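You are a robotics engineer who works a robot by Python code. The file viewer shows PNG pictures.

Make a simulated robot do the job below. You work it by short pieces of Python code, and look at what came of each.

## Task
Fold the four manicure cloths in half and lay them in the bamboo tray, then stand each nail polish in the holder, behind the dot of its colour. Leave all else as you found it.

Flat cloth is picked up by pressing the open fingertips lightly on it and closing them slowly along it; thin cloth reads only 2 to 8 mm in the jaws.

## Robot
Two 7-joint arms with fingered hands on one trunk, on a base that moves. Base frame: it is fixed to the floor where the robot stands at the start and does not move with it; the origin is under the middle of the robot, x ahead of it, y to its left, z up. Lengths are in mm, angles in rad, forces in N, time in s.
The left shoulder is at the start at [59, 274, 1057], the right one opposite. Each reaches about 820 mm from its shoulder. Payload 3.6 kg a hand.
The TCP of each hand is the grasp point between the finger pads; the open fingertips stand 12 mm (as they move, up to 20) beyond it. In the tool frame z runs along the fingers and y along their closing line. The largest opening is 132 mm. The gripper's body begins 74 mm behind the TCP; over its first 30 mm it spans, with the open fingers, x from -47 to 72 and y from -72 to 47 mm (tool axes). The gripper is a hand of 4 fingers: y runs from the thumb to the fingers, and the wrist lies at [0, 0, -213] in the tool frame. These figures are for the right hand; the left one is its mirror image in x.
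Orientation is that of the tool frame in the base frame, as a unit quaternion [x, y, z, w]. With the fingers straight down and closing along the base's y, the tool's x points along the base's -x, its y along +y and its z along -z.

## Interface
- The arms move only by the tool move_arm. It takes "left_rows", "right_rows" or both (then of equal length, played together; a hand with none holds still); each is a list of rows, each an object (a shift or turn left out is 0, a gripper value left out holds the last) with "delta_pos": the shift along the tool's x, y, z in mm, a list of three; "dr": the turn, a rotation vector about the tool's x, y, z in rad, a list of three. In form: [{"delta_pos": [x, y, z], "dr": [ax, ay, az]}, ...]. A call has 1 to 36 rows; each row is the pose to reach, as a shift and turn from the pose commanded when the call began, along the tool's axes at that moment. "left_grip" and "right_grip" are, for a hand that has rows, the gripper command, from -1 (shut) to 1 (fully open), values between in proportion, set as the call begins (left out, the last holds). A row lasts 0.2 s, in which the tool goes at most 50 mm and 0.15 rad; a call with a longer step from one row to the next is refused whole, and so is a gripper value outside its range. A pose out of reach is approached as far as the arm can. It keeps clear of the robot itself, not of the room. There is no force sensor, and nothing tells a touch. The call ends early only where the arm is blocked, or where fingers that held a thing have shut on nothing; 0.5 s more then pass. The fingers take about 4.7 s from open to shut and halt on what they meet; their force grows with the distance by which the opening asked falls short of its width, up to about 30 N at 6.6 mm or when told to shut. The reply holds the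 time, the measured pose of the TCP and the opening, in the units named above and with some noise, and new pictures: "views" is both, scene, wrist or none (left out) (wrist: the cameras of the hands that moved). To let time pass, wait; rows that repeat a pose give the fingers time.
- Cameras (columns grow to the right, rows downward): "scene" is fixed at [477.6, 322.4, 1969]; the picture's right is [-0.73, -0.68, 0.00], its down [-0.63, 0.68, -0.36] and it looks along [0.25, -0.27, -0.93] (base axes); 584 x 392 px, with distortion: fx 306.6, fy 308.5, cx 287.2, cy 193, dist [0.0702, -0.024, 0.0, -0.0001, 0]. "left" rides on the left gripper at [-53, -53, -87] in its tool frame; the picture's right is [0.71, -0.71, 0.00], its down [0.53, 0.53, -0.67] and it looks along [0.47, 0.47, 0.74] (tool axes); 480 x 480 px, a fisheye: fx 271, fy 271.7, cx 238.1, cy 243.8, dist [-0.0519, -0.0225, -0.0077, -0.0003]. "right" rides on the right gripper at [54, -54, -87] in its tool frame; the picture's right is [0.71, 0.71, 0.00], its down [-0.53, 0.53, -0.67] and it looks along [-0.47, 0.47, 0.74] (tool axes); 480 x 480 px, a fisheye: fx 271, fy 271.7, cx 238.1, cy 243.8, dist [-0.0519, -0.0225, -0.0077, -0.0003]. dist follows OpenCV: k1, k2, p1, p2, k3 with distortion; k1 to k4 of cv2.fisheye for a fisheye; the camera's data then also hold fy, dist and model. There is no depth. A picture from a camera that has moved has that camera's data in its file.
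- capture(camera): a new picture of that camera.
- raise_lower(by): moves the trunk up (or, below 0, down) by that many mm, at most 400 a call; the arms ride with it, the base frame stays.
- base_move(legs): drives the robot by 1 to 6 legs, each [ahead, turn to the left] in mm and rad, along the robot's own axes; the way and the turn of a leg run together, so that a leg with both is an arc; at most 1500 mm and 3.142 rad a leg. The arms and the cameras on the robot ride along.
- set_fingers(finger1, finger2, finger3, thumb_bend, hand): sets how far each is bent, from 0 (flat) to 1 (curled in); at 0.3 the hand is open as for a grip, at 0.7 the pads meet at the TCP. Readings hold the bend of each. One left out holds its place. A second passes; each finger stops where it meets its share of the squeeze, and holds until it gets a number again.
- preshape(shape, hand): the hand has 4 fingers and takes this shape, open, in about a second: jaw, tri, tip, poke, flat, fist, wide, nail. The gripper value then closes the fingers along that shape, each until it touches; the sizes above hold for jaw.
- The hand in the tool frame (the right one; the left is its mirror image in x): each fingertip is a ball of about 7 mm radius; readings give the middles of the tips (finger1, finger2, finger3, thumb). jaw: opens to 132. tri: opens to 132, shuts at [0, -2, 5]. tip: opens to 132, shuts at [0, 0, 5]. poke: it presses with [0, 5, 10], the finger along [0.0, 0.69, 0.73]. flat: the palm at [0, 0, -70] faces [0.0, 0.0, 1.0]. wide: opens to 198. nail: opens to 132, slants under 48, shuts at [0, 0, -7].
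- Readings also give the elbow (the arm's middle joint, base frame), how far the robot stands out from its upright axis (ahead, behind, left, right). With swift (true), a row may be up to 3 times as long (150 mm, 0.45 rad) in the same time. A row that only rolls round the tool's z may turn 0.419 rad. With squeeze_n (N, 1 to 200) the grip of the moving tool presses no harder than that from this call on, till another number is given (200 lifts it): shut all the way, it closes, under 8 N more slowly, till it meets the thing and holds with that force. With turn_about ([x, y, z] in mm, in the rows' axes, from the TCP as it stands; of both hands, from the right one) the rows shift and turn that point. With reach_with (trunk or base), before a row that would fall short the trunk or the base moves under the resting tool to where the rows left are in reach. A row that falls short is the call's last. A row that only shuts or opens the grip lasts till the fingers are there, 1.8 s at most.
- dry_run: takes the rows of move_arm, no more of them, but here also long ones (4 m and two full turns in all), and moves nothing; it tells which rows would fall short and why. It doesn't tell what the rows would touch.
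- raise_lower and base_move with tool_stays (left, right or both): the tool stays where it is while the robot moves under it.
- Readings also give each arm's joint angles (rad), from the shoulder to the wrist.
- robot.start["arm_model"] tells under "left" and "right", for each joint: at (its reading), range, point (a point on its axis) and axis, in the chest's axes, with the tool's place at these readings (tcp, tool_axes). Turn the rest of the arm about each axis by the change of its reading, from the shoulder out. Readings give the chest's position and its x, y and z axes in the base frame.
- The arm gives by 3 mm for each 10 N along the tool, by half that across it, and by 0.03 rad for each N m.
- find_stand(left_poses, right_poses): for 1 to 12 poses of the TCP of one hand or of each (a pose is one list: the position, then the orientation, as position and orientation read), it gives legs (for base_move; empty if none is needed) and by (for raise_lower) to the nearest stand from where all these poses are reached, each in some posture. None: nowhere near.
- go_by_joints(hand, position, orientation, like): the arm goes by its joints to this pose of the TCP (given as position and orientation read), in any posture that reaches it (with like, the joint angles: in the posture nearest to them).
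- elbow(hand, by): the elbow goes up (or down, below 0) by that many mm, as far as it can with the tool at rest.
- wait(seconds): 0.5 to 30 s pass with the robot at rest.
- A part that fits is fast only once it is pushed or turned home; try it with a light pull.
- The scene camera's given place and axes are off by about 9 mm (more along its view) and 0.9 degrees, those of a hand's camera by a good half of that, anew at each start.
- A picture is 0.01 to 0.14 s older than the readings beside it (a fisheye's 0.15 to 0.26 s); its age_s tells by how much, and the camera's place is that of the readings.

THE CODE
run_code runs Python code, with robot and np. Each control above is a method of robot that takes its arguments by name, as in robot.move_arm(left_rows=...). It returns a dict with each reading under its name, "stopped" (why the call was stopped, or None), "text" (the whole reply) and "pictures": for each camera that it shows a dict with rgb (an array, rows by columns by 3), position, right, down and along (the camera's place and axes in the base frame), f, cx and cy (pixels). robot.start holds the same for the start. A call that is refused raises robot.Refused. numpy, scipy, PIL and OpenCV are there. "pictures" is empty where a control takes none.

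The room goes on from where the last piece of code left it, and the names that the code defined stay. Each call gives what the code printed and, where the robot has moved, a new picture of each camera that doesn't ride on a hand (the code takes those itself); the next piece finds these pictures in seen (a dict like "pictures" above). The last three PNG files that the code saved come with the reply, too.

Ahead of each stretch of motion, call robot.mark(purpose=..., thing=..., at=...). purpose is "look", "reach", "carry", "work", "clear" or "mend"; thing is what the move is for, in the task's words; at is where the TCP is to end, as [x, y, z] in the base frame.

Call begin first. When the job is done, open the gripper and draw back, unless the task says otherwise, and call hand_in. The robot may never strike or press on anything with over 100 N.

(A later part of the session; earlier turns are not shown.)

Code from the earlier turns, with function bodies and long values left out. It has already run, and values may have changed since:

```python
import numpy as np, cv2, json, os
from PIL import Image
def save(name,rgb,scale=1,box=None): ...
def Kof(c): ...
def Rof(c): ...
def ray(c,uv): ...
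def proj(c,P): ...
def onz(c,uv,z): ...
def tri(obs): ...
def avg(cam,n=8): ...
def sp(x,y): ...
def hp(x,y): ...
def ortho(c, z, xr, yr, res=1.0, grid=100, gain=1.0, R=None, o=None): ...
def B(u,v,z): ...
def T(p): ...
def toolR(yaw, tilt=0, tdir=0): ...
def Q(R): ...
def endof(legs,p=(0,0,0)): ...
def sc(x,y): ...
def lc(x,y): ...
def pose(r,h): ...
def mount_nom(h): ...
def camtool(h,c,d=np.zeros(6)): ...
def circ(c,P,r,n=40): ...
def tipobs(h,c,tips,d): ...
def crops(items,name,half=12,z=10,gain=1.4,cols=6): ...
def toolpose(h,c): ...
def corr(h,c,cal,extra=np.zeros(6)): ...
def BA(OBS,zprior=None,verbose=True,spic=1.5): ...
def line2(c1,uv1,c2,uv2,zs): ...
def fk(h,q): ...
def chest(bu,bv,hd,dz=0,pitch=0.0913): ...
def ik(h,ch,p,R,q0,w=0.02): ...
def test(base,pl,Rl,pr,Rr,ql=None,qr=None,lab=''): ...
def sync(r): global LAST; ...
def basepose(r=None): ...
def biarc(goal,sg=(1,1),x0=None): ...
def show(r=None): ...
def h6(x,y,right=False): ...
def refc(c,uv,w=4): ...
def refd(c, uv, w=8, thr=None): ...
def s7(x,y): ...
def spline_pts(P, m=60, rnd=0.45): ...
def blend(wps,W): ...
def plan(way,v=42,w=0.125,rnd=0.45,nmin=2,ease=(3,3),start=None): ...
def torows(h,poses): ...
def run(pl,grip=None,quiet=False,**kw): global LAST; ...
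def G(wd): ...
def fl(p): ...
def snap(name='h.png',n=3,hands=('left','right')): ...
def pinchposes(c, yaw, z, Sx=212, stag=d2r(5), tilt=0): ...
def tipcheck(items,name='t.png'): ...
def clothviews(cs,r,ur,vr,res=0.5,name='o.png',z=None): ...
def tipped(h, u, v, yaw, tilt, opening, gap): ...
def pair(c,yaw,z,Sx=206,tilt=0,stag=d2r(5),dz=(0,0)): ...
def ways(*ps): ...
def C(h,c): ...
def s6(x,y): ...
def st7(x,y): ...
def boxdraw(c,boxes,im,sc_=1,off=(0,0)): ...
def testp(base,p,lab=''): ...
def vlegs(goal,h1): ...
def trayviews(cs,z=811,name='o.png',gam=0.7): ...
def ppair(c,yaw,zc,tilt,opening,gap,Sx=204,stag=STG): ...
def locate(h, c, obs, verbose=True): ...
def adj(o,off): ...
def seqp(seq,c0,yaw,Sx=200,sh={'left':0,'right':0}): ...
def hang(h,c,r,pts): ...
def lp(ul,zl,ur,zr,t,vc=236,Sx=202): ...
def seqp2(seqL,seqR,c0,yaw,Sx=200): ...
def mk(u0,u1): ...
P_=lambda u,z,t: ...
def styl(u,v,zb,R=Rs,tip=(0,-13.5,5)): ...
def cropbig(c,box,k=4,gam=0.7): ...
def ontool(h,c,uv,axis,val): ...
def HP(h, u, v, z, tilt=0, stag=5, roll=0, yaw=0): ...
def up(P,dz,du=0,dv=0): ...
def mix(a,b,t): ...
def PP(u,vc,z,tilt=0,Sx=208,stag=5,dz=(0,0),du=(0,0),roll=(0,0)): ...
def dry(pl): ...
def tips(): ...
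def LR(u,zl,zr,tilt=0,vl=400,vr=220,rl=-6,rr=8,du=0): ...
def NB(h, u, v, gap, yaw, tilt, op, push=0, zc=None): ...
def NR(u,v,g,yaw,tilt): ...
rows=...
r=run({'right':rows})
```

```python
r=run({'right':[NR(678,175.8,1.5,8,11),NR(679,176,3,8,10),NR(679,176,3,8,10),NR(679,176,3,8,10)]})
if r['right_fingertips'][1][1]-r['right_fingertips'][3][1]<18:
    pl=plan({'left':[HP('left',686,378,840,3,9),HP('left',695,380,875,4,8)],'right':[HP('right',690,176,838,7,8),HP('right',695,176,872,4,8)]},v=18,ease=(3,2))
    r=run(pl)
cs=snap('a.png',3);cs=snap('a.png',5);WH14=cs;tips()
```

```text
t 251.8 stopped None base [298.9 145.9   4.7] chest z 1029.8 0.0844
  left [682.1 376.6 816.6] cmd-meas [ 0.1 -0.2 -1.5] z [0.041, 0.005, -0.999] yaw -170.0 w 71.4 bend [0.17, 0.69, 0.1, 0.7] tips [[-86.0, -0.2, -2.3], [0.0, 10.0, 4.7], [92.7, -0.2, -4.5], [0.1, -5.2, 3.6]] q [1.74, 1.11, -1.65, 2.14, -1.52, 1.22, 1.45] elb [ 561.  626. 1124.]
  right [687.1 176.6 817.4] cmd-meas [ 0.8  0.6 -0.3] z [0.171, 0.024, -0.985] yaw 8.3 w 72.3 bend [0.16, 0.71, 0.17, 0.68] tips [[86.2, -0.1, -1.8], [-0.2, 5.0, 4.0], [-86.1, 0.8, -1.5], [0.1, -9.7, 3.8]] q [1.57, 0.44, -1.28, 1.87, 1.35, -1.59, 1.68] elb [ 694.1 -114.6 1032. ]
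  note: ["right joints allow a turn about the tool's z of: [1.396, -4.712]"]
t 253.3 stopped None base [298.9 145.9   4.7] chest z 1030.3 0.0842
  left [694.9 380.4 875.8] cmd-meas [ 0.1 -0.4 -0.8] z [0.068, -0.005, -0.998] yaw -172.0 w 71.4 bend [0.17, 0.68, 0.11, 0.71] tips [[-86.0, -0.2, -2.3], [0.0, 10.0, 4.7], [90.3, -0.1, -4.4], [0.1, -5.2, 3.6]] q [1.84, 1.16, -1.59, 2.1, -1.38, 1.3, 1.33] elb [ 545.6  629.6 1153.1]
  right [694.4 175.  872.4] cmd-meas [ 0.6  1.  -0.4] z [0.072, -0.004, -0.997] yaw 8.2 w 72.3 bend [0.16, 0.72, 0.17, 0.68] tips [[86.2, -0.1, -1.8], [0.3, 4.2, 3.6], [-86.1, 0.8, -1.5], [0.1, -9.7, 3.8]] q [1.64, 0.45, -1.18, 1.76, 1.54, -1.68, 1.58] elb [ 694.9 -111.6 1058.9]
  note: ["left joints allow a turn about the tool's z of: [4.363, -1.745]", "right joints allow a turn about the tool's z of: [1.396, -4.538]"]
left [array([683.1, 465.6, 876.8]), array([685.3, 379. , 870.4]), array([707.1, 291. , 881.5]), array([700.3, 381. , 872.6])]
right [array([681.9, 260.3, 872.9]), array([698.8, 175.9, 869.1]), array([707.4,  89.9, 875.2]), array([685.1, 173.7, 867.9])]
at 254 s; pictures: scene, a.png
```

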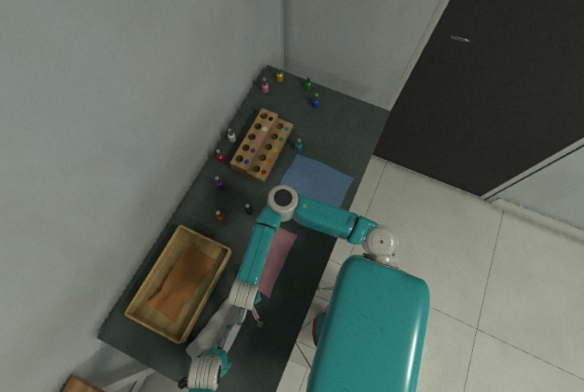

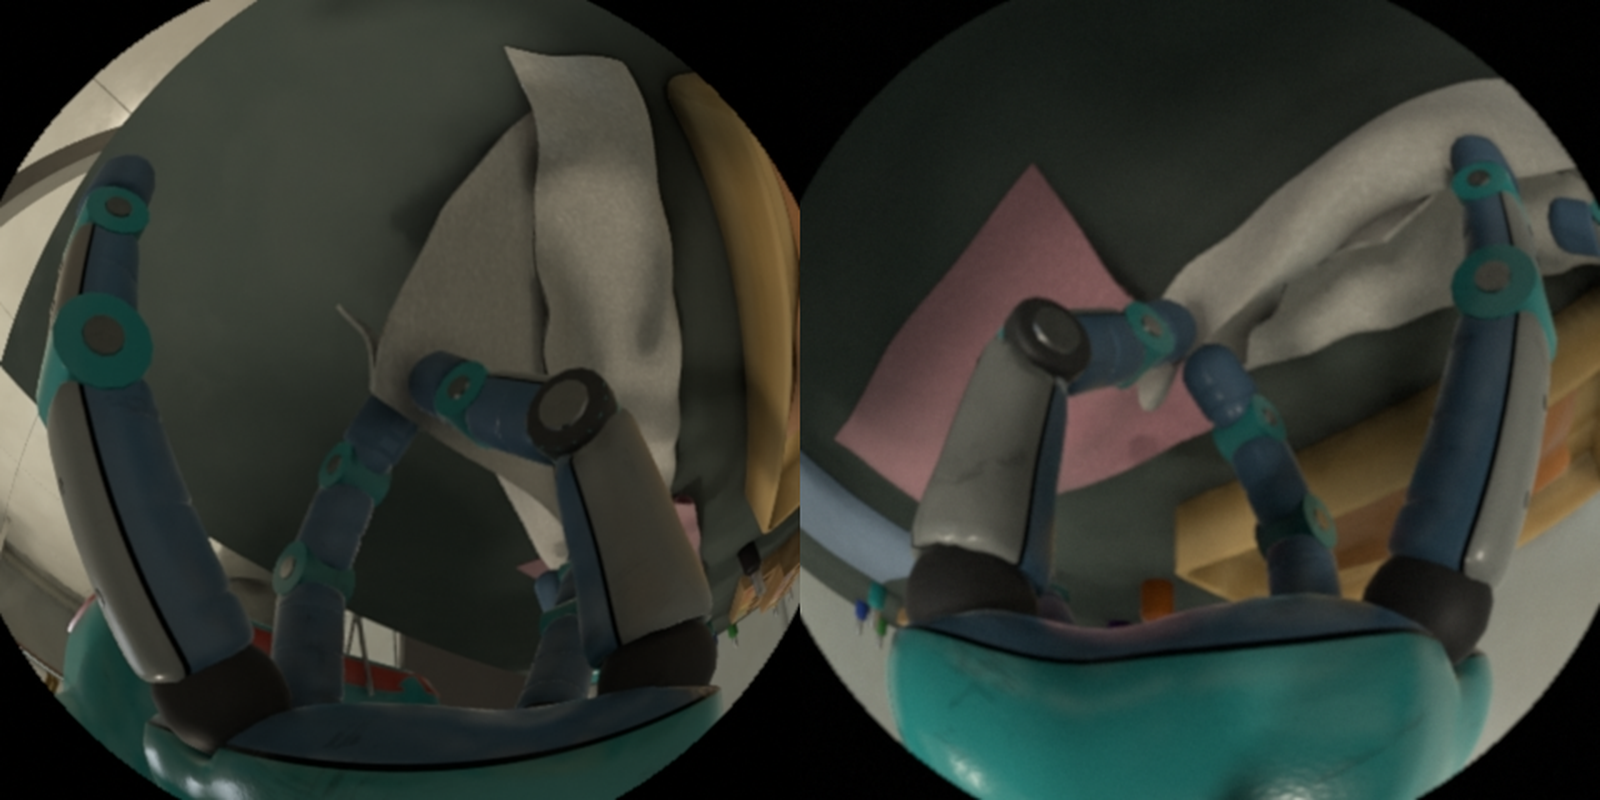

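```python
pl=plan(ways(PP(725,272,960,6,205,8),PP(755,262,1060,10,206,7),PP(800,245,1105,14,206,6),PP(862,234,1095,18,206,6),PP(872,233,1062,18,206,6)),v=36,ease=(3,4))
if dry(pl):
    r=run(pl)
    r=robot.set_fingers(hand='left',finger1=0.0);r=robot.set_fingers(hand='right',finger3=0.0);LAST=r;show(r)
    cs=snap('a.png',3);cs=snap('a.png',6);WH15=cs;tips()
```

```text
dry 13 ok
t 256.8 stopped None base [298.9 145.9   4.7] chest z 1030.3 0.0843
  left [ 871.4  335.9 1062.4] cmd-meas [ 0.6  0.1 -0.4] z [0.308, 0.002, -0.952] yaw -173.7 w 71.4 bend [0.17, 0.68, 0.11, 0.71] tips [[-86.0, -0.2, -2.3], [0.0, 10.0, 4.7], [90.3, -0.1, -4.4], [0.1, -5.2, 3.6]] q [2.08, 0.81, -1.48, 1.24, -1.33, 1.52, 0.9] elb [ 590.6  520.6 1206.1]
  right [ 871.8  130.1 1062.7] cmd-meas [ 0.2 -0.1 -0.7] z [0.311, -0.002, -0.95] yaw 6.5 w 72.3 bend [0.16, 0.72, 0.17, 0.68] tips [[86.2, -0.1, -1.8], [0.3, 4.2, 3.6], [-86.1, 0.8, -1.5], [0.1, -9.7, 3.8]] q [2.03, 0.56, -1.26, 1.12, 1.62, -1.69, 0.98] elb [ 664.8 -109.9 1185.1]
  note: ["left joints allow a turn about the tool's z of: [3.84, -2.094]", "right joints allow a turn about the tool's z of: [1.92, -3.84]"]
t 259.4 stopped None base [298.9 145.9   4.7] chest z 1030.2 0.0844
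  left [ 871.4  335.9 1062.4] cmd-meas [ 0.6  0.1 -0.4] z [0.309, 0.001, -0.951] yaw -173.6 w 84.5 bend [0.01, 0.68, 0.11, 0.71] tips [[-98.3, -0.9, -12.5], [0.0, 10.0, 4.7], [90.3, -0.1, -4.4], [0.1, -5.2, 3.6]] q [2.08, 0.81, -1.48, 1.24, -1.33, 1.52, 0.9] elb [ 590.6  520.6 1206.1]
  right [ 871.9  129.9 1062.1] cmd-meas [ 0.1  0.1 -0.1] z [0.311, -0.002, -0.95] yaw 6.5 w 72.3 bend [0.16, 0.72, 0.05, 0.68] tips [[86.2, -0.1, -1.8], [0.3, 4.2, 3.6], [-95.7, -0.1, -10.7], [0.1, -9.7, 3.8]] q [2.03, 0.56, -1.26, 1.13, 1.62, -1.69, 0.98] elb [ 666.  -110.2 1184.1]
left [array([ 858.3,  433.7, 1071.5]), array([ 863.4,  334.8, 1054.9]), array([ 879.3,  246.1, 1069.5]), array([ 877.4,  336.3, 1060.6])]
right [array([ 862.5,  215.6, 1060.8]), array([ 877. ,  130.6, 1060. ]), array([ 878.2,   34.7, 1075.6]), array([ 863.9,  128.9, 1055.5])]
at 259 s; pictures: scene, a.png
```

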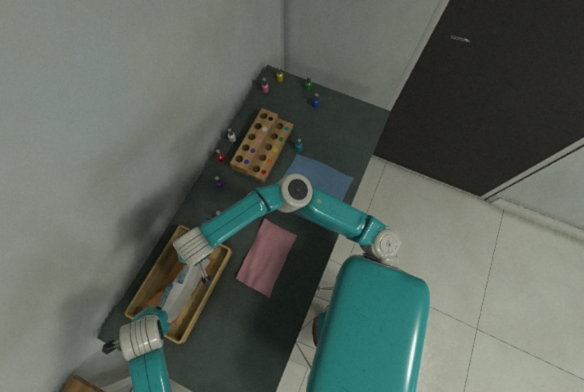

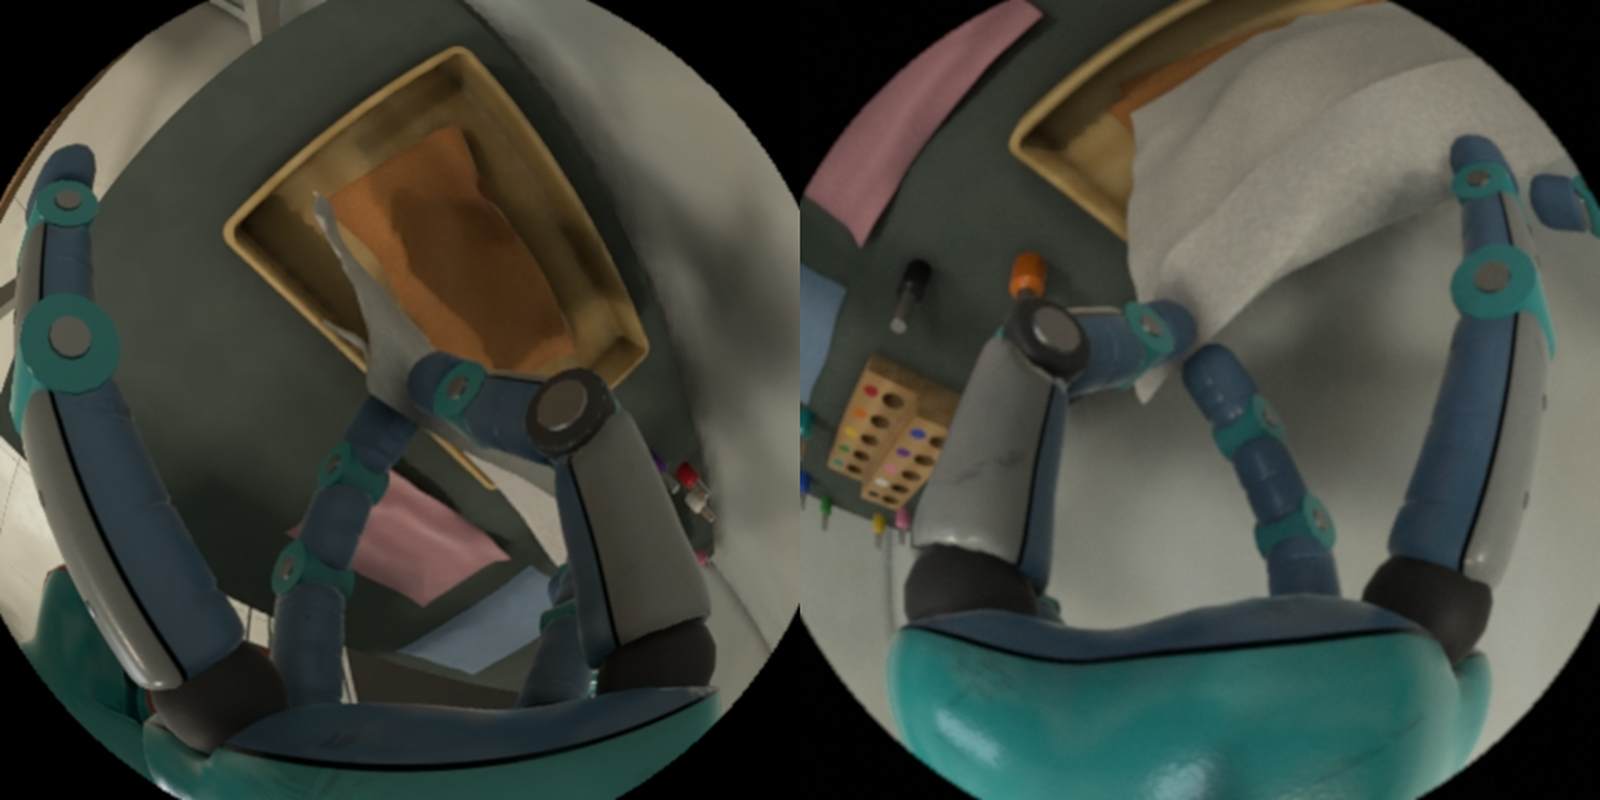

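```python
cl,cr=C('left',WH15[0]),C('right',WH15[1]);print(T(cl['position']),T(cr['position']))
for z in(820,830,840,850,860):
    print(z,'L',T(onz(cl,h6(317,192),z)[0]),'R',T(onz(cr,h6(1131,114,True),z)[0]))
for z in(1045,1035,1025,1015):
    print(z,'Lflap',T(onz(cl,h6(322,320),z)[0]),'Rflap',T(onz(cr,h6(1163,268,True),z)[0]),'mid',T(onz(cr,h6(1330,115,True),z)[0]))
s=avg('scene',12);cc=C('scene',s)
Image.fromarray(cropbig(s,(110,215,250,365),7)).save('s.png')
Image.fromarray(np.hstack([cropbig(WH15[0],(160,90,360,350),4),cropbig(WH15[1],(160,0,420,260),4)])).save('b.png')
```

```text
[ 885.3  395.6 1151.8] [ 793.6  173.1 1129.9]
820 L [893.9 373.  820. ] R [883.3 124.4 820. ]
830 L [893.6 373.7 830. ] R [880.4 125.9 830. ]
840 L [893.4 374.4 840. ] R [877.5 127.5 840. ]
850 L [893.1 375.1 850. ] R [874.6 129.1 850. ]
860 L [892.9 375.7 860. ] R [871.7 130.7 860. ]
1045 Lflap [ 867.1  364.  1045. ] Rflap [ 853.6  138.5 1045. ] mid [ 843.7  192.1 1045. ]
1035 Lflap [ 865.4  361.  1035. ] Rflap [ 860.7  134.5 1035. ] mid [ 849.6  194.4 1035. ]
1025 Lflap [ 863.7  358.1 1025. ] Rflap [ 867.7  130.4 1025. ] mid [ 855.5  196.6 1025. ]
1015 Lflap [ 862.   355.1 1015. ] Rflap [ 874.8  126.3 1015. ] mid [ 861.4  198.8 1015. ]
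at 259 s; pictures: s.png, b.png
```

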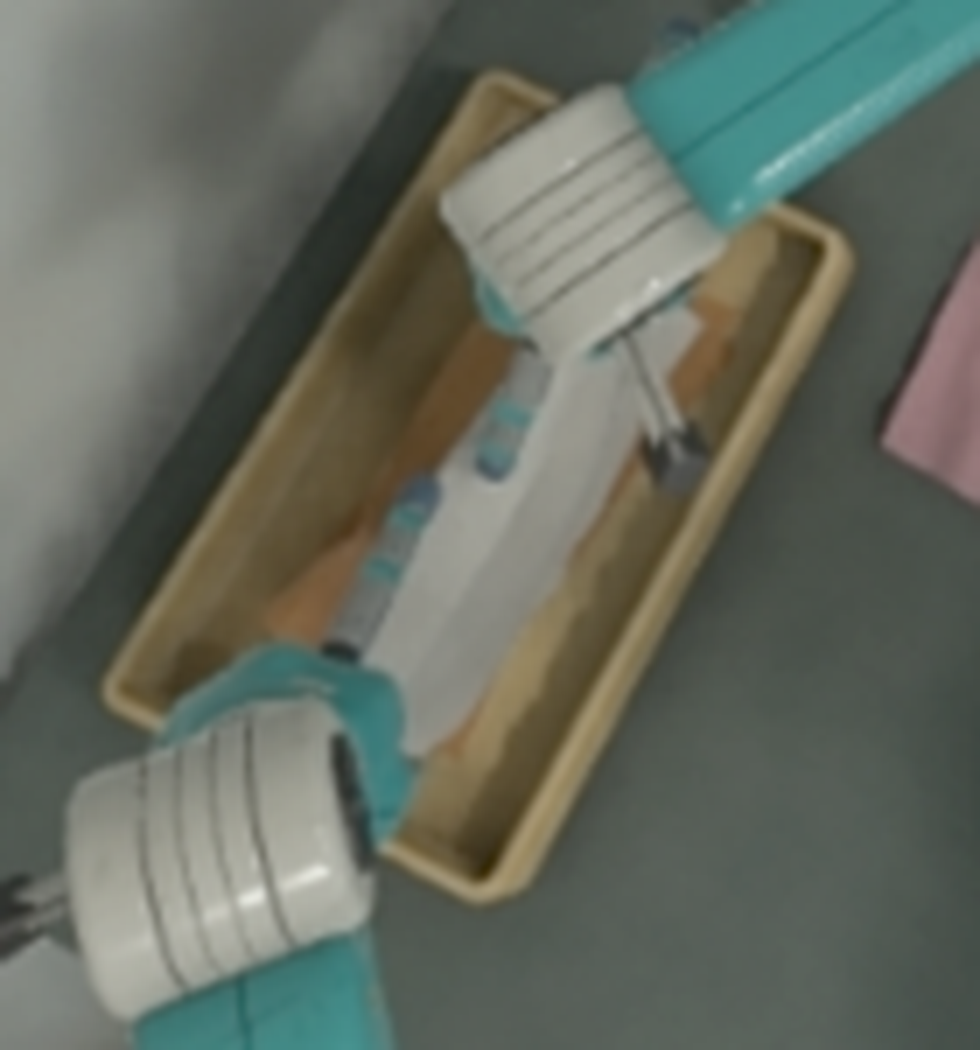

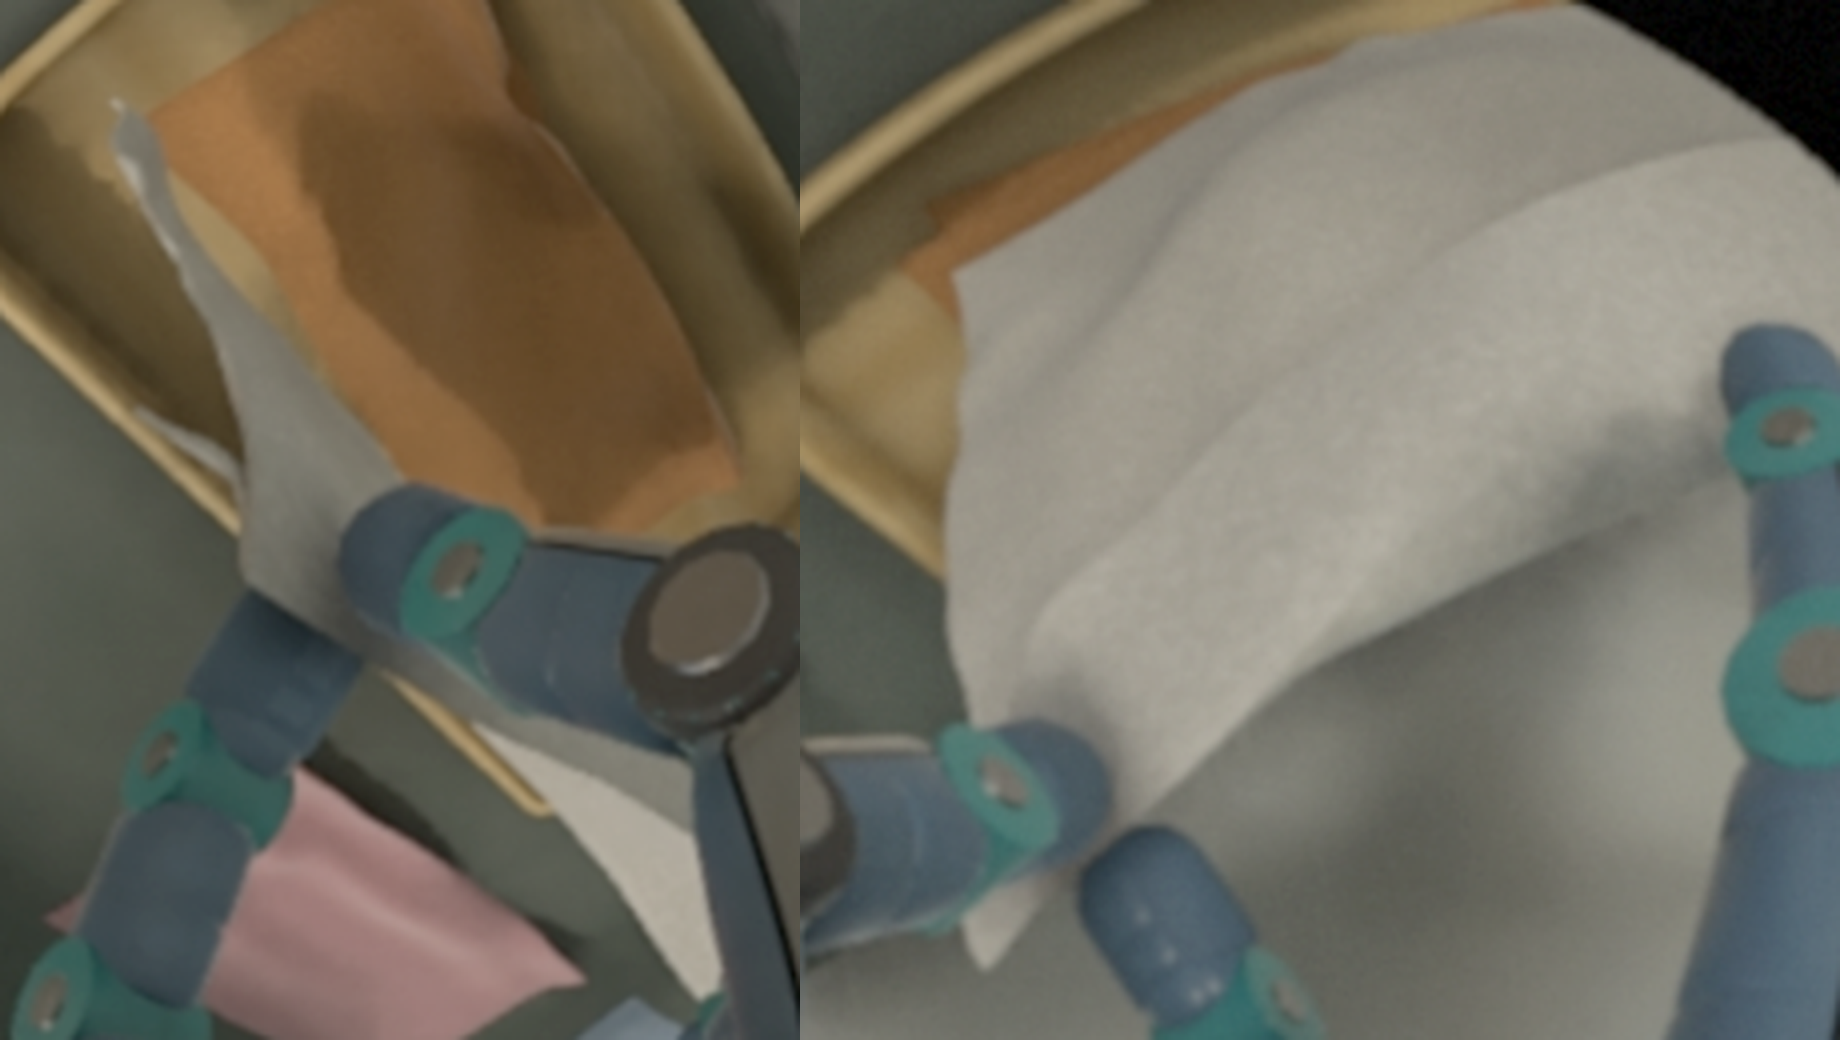

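```python
robot.mark(purpose='work',thing='white manicure cloth',at=fl(B(925,130,828)))
def SL(u,z,tilt,dzl=-12,dul=0,vc=233,Sx=206,roll=0): return {'left':HP('left',u+dul,vc+Sx/2,z+dzl,tilt,6,roll),'right':HP('right',u,vc-Sx/2,z,tilt,6,-roll)}
pl=plan(ways(SL(864,1052,17,-12,-8),SL(864,1042,17,-12,-8),SL(880,1026,18,-12,-5),SL(908,1003,19,-12,-2),SL(942,976,21,-12,0)),v=16,ease=(2,2))
if dry(pl):
    r=run(pl)
    cs=snap('a.png',4);cs=snap('a.png',6);WH16=cs
    trayviews([('left',cs[0]),('right',cs[1])],z=812)
```

```text
dry 11 ok
t 262.1 stopped None base [298.9 145.9   4.7] chest z 1029.5 0.0848
  left [941.5 336.1 964.3] cmd-meas [ 0.5 -0.1 -0.3] z [0.361, -0.002, -0.932] yaw -173.3 w 84.5 bend [0.01, 0.68, 0.11, 0.71] tips [[-98.3, -0.9, -12.5], [0.0, 10.0, 4.7], [90.3, -0.1, -4.4], [0.1, -5.2, 3.6]] q [1.9, 0.67, -1.52, 1.07, -1.45, 1.31, 0.82] elb [ 623.3  498.  1147.9]
  right [941.6 129.6 976.2] cmd-meas [ 0.4  0.4 -0.2] z [0.364, -0.003, -0.931] yaw 6.5 w 72.3 bend [0.16, 0.72, 0.04, 0.68] tips [[86.2, -0.1, -1.8], [0.3, 4.2, 3.6], [-97.8, -0.5, -11.3], [0.1, -9.7, 3.8]] q [1.9, 0.46, -1.34, 0.95, 1.5, -1.48, 0.87] elb [ 680.8  -91.7 1134.1]
  note: ["left joints allow a turn about the tool's z of: [3.665, -2.269]", "right joints allow a turn about the tool's z of: [2.094, -3.84]"]
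at 263 s; pictures: scene, a.png, o.png
```

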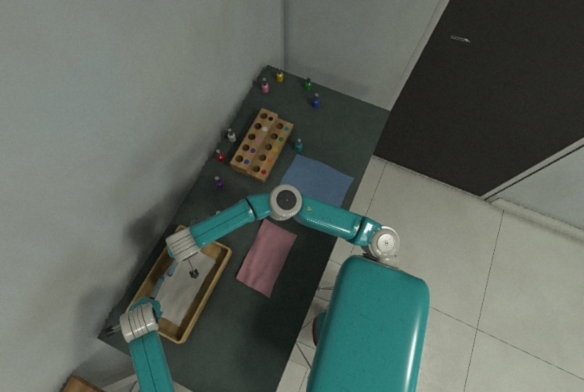

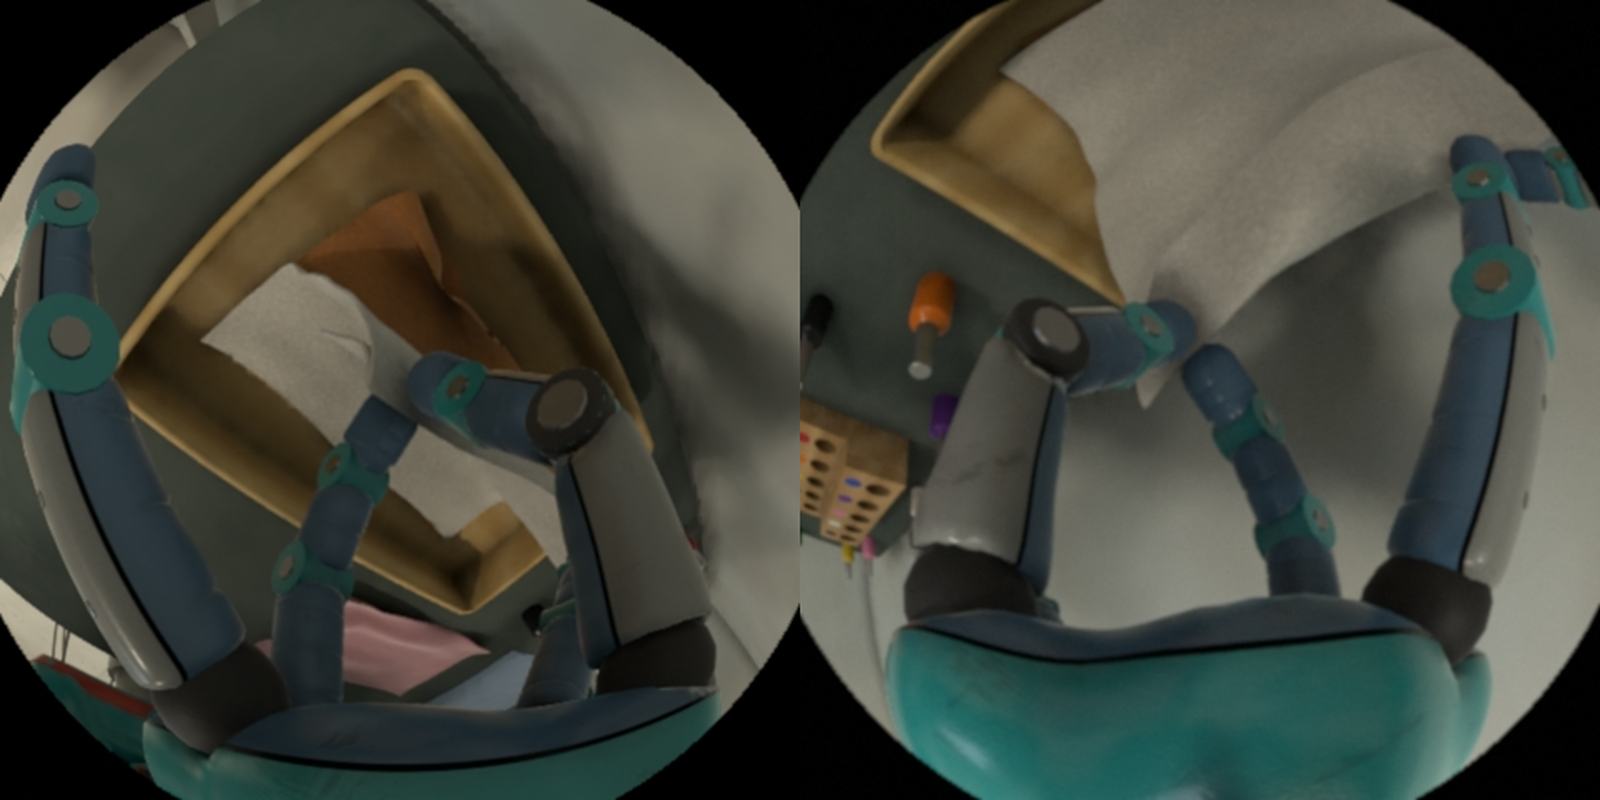

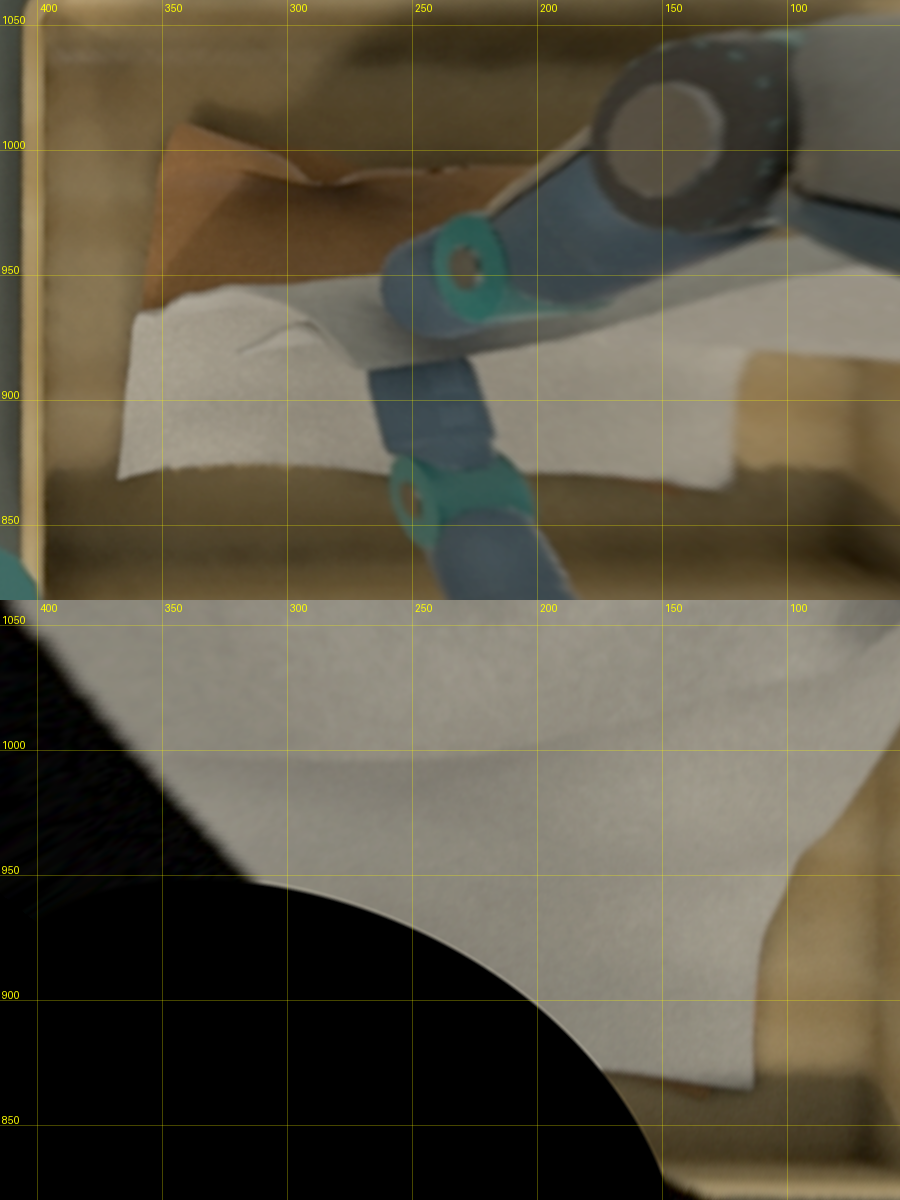

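```python
def S2(ul,zl,ur,zr,tilt,vc=233,Sx=206): return {'left':HP('left',ul,vc+Sx/2,zl,tilt,6),'right':HP('right',ur,vc-Sx/2,zr,tilt,6)}
p1=plan(ways(S2(978,932,976,941,24,231),S2(1008,904,1005,911,26,230)),v=20,ease=(2,2))
p2=plan(ways(S2(985,896,978,902,22,231),S2(950,878,940,882,12,233),S2(920,856,909,858,1,235),S2(915,847,904,848,-1,236)),v=19,w=0.085,ease=(2,2),start={h:p1[h][-1] for h in p1})
p3=ways(S2(917,840,906,840,-1,236),S2(921,833,910,832,-1,236),S2(923,831,912,829,-1,236))
pl={h:p1[h]+p2[h]+p3[h] for h in p1}
if dry(pl):
    r=run(pl)
    cs=snap('a.png',4);cs=snap('a.png',6);WH17=cs
    trayviews([('left',cs[0]),('right',cs[1])],z=814)
```

```text
dry 17 ok
t 266.3 stopped None base [298.9 145.9   4.7] chest z 1030.2 0.0846
  left [922.7 338.6 831.5] cmd-meas [ 0.3  0.4 -0.5] z [-0.021, 0.001, -1.0] yaw -174.0 w 84.5 bend [0.01, 0.68, 0.11, 0.71] tips [[-98.3, -0.9, -12.5], [-0.1, 11.0, 5.6], [90.3, -0.1, -4.4], [0.1, -5.2, 3.6]] q [1.7, 0.35, -1.52, 0.49, -1.32, 1.52, 0.49] elb [ 649.2  421.3 1059. ]
  right [912.  132.4 829.7] cmd-meas [-0.   0.6 -0.7] z [-0.019, -0.002, -1.0] yaw 6.0 w 72.3 bend [0.16, 0.72, 0.04, 0.68] tips [[86.2, -0.1, -1.8], [0.3, 4.2, 3.6], [-97.8, -0.5, -11.3], [0.1, -9.7, 3.8]] q [1.7, 0.22, -1.33, 0.54, 1.64, -1.56, 0.63] elb [ 681.6  -38.8 1050.1]
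  note: ["left joints allow a turn about the tool's z of: [3.491, -2.443]", "right joints allow a turn about the tool's z of: [2.269, -3.491]"]
at 266 s; pictures: scene, a.png, o.png
```

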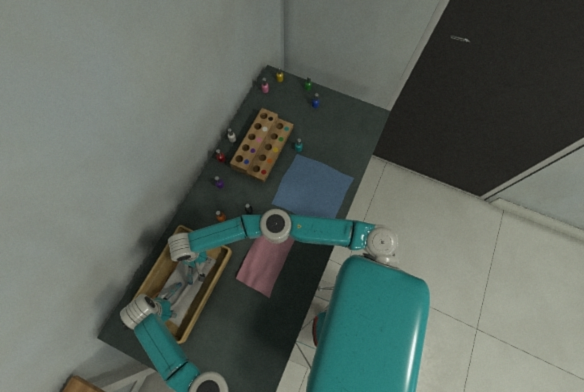

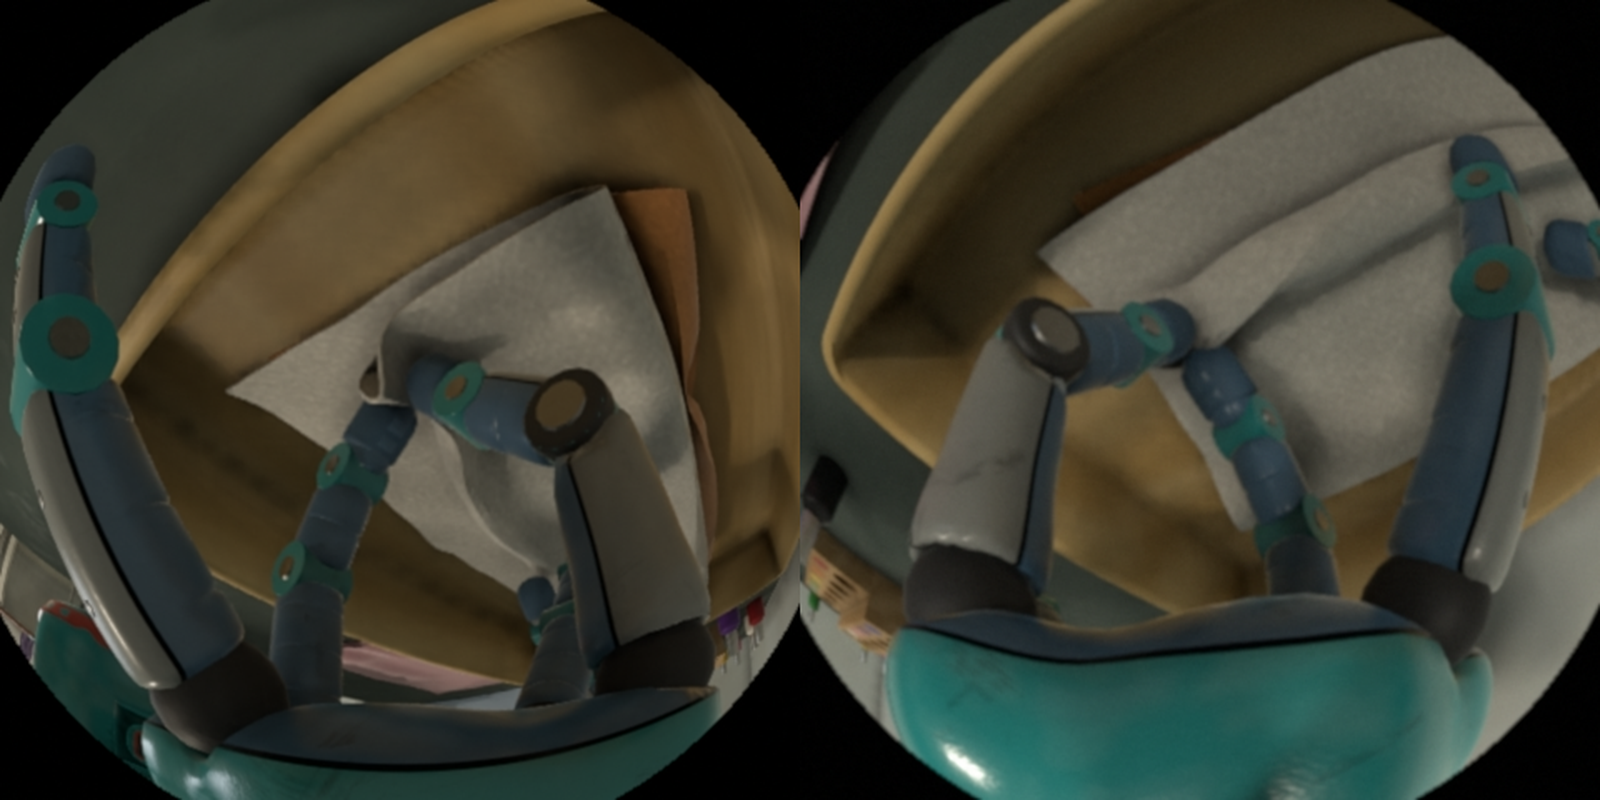

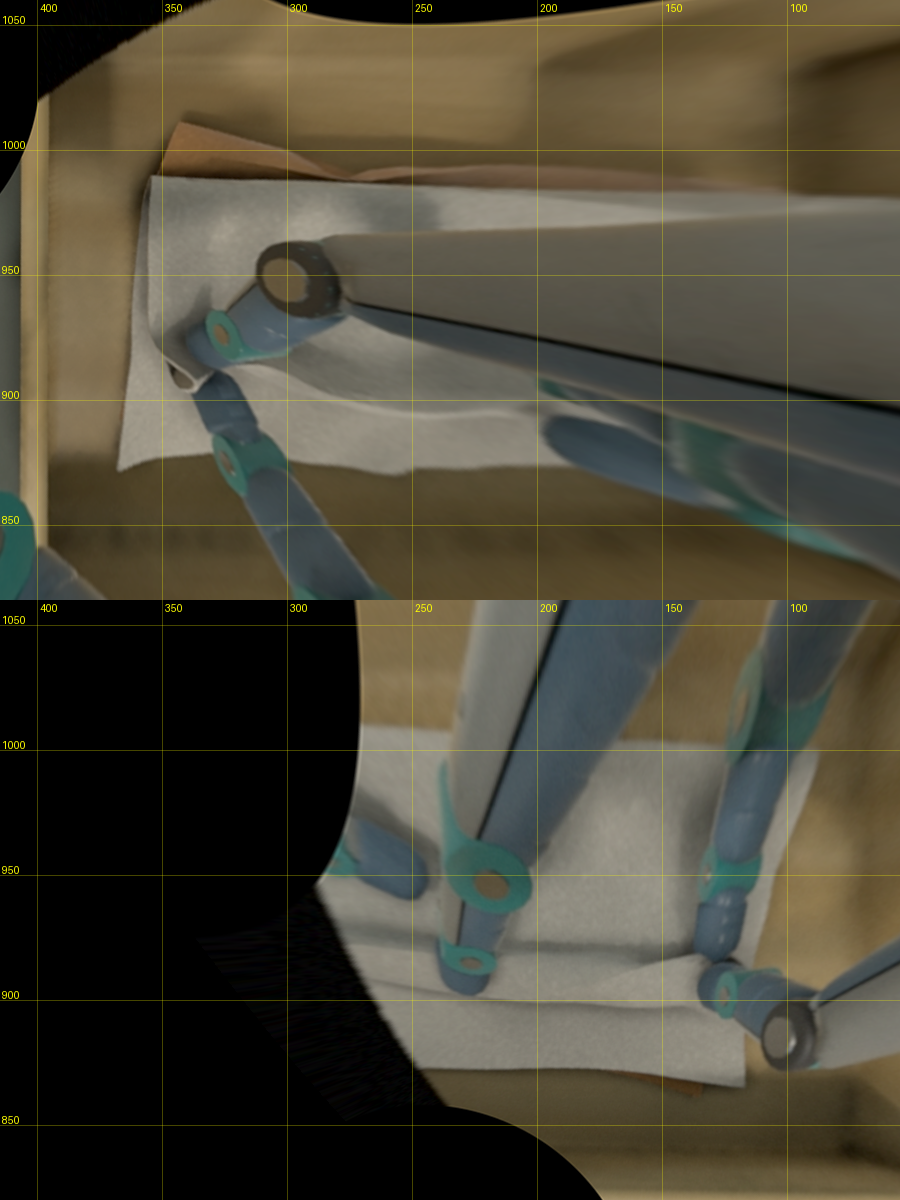

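```python
cs=[avg('left',24),avg('right',24)]
def enh(c,box,k):
    a=c['rgb'][box[1]:box[3],box[0]:box[2]].astype(float);lo,hi=np.percentile(a,[8,99.5]);a=np.clip((a-lo)/(hi-lo),0,1)*255
    im=Image.fromarray(a.astype(np.uint8));return np.array(im.resize((im.width*k,im.height*k),Image.LANCZOS))
Image.fromarray(enh(cs[0],(180,150,360,370),5)).save('a.png')
Image.fromarray(enh(cs[1],(180,50,480,260),4)).save('b.png')
```

```text
at 266 s; pictures: a.png, b.png
```

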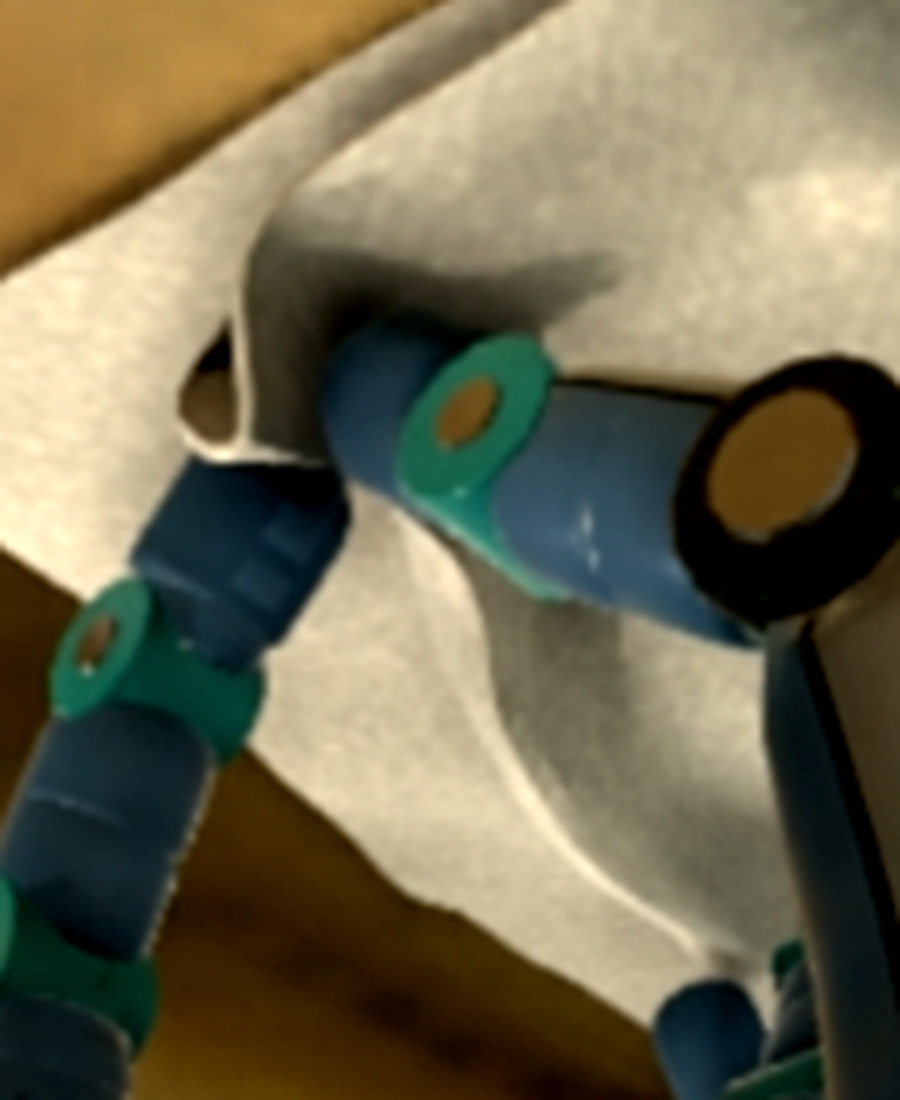

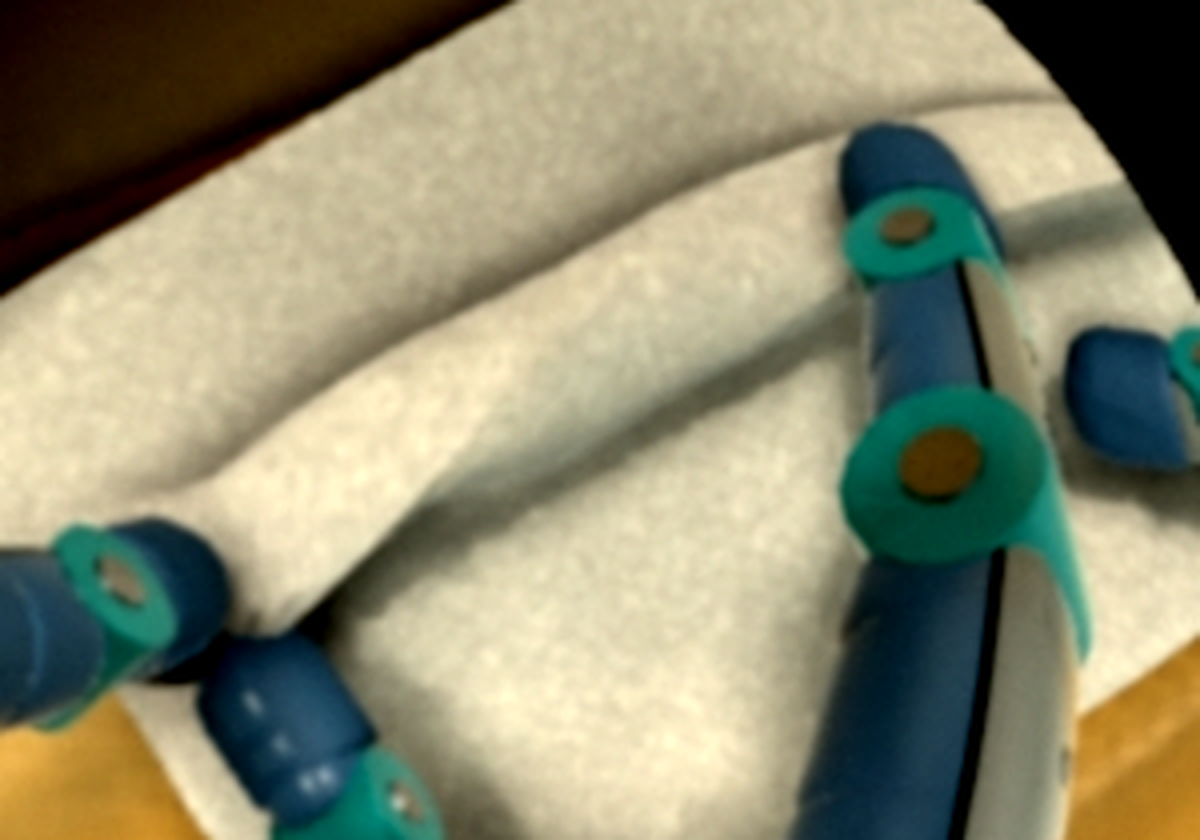

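```python
robot.mark(purpose='mend',thing='white manicure cloth',at=fl(B(912,133,829)))
p1=plan(ways(S2(945,868,938,870,8,235),S2(990,892,986,897,22,232),S2(1020,895,1018,901,28,230)),v=26,w=0.11,ease=(2,2))
p2=plan(ways(S2(990,894,985,899,22,231),S2(955,882,946,884,11,234),S2(930,868,920,868,2,236)),v=22,w=0.1,ease=(2,3),start={h:p1[h][-1] for h in p1})
pl={h:p1[h]+p2[h] for h in p1}
if dry(pl):
    r=run(pl)
    cs=snap('a.png',4);cs=snap('a.png',10);WH18=cs
    trayviews([('left',cs[0]),('right',cs[1])],z=816)
    Image.fromarray(np.hstack([enh(cs[0],(130,90,400,370),3),enh(cs[1],(130,20,480,300),3)])).save('b.png')
```

```text
dry 14 ok
t 269.6 stopped None base [298.9 145.9   4.7] chest z 1029.9 0.0846
  left [929.9 338.9 868.4] cmd-meas [ 0.1  0.1 -0.4] z [0.037, -0.004, -0.999] yaw -174.0 w 84.2 bend [0.01, 0.67, 0.11, 0.71] tips [[-98.3, -0.9, -12.5], [-0.1, 11.0, 5.6], [90.3, -0.1, -4.4], [-0.2, -3.7, 3.3]] q [1.76, 0.41, -1.5, 0.58, -1.33, 1.52, 0.54] elb [ 646.8  434.3 1082.1]
  right [919.4 133.2 868.2] cmd-meas [ 0.6 -0.2 -0.2] z [0.034, 0.002, -0.999] yaw 6.2 w 72.3 bend [0.16, 0.72, 0.04, 0.68] tips [[86.2, -0.1, -1.8], [0.3, 4.2, 3.6], [-97.8, -0.5, -11.3], [0.1, -9.7, 3.8]] q [1.75, 0.26, -1.32, 0.59, 1.63, -1.57, 0.66] elb [ 682.7  -46.1 1072. ]
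  note: ["left joints allow a turn about the tool's z of: [3.491, -2.443]", "right joints allow a turn about the tool's z of: [2.269, -3.665]"]
at 270 s; pictures: scene, a.png, o.png, b.png
```

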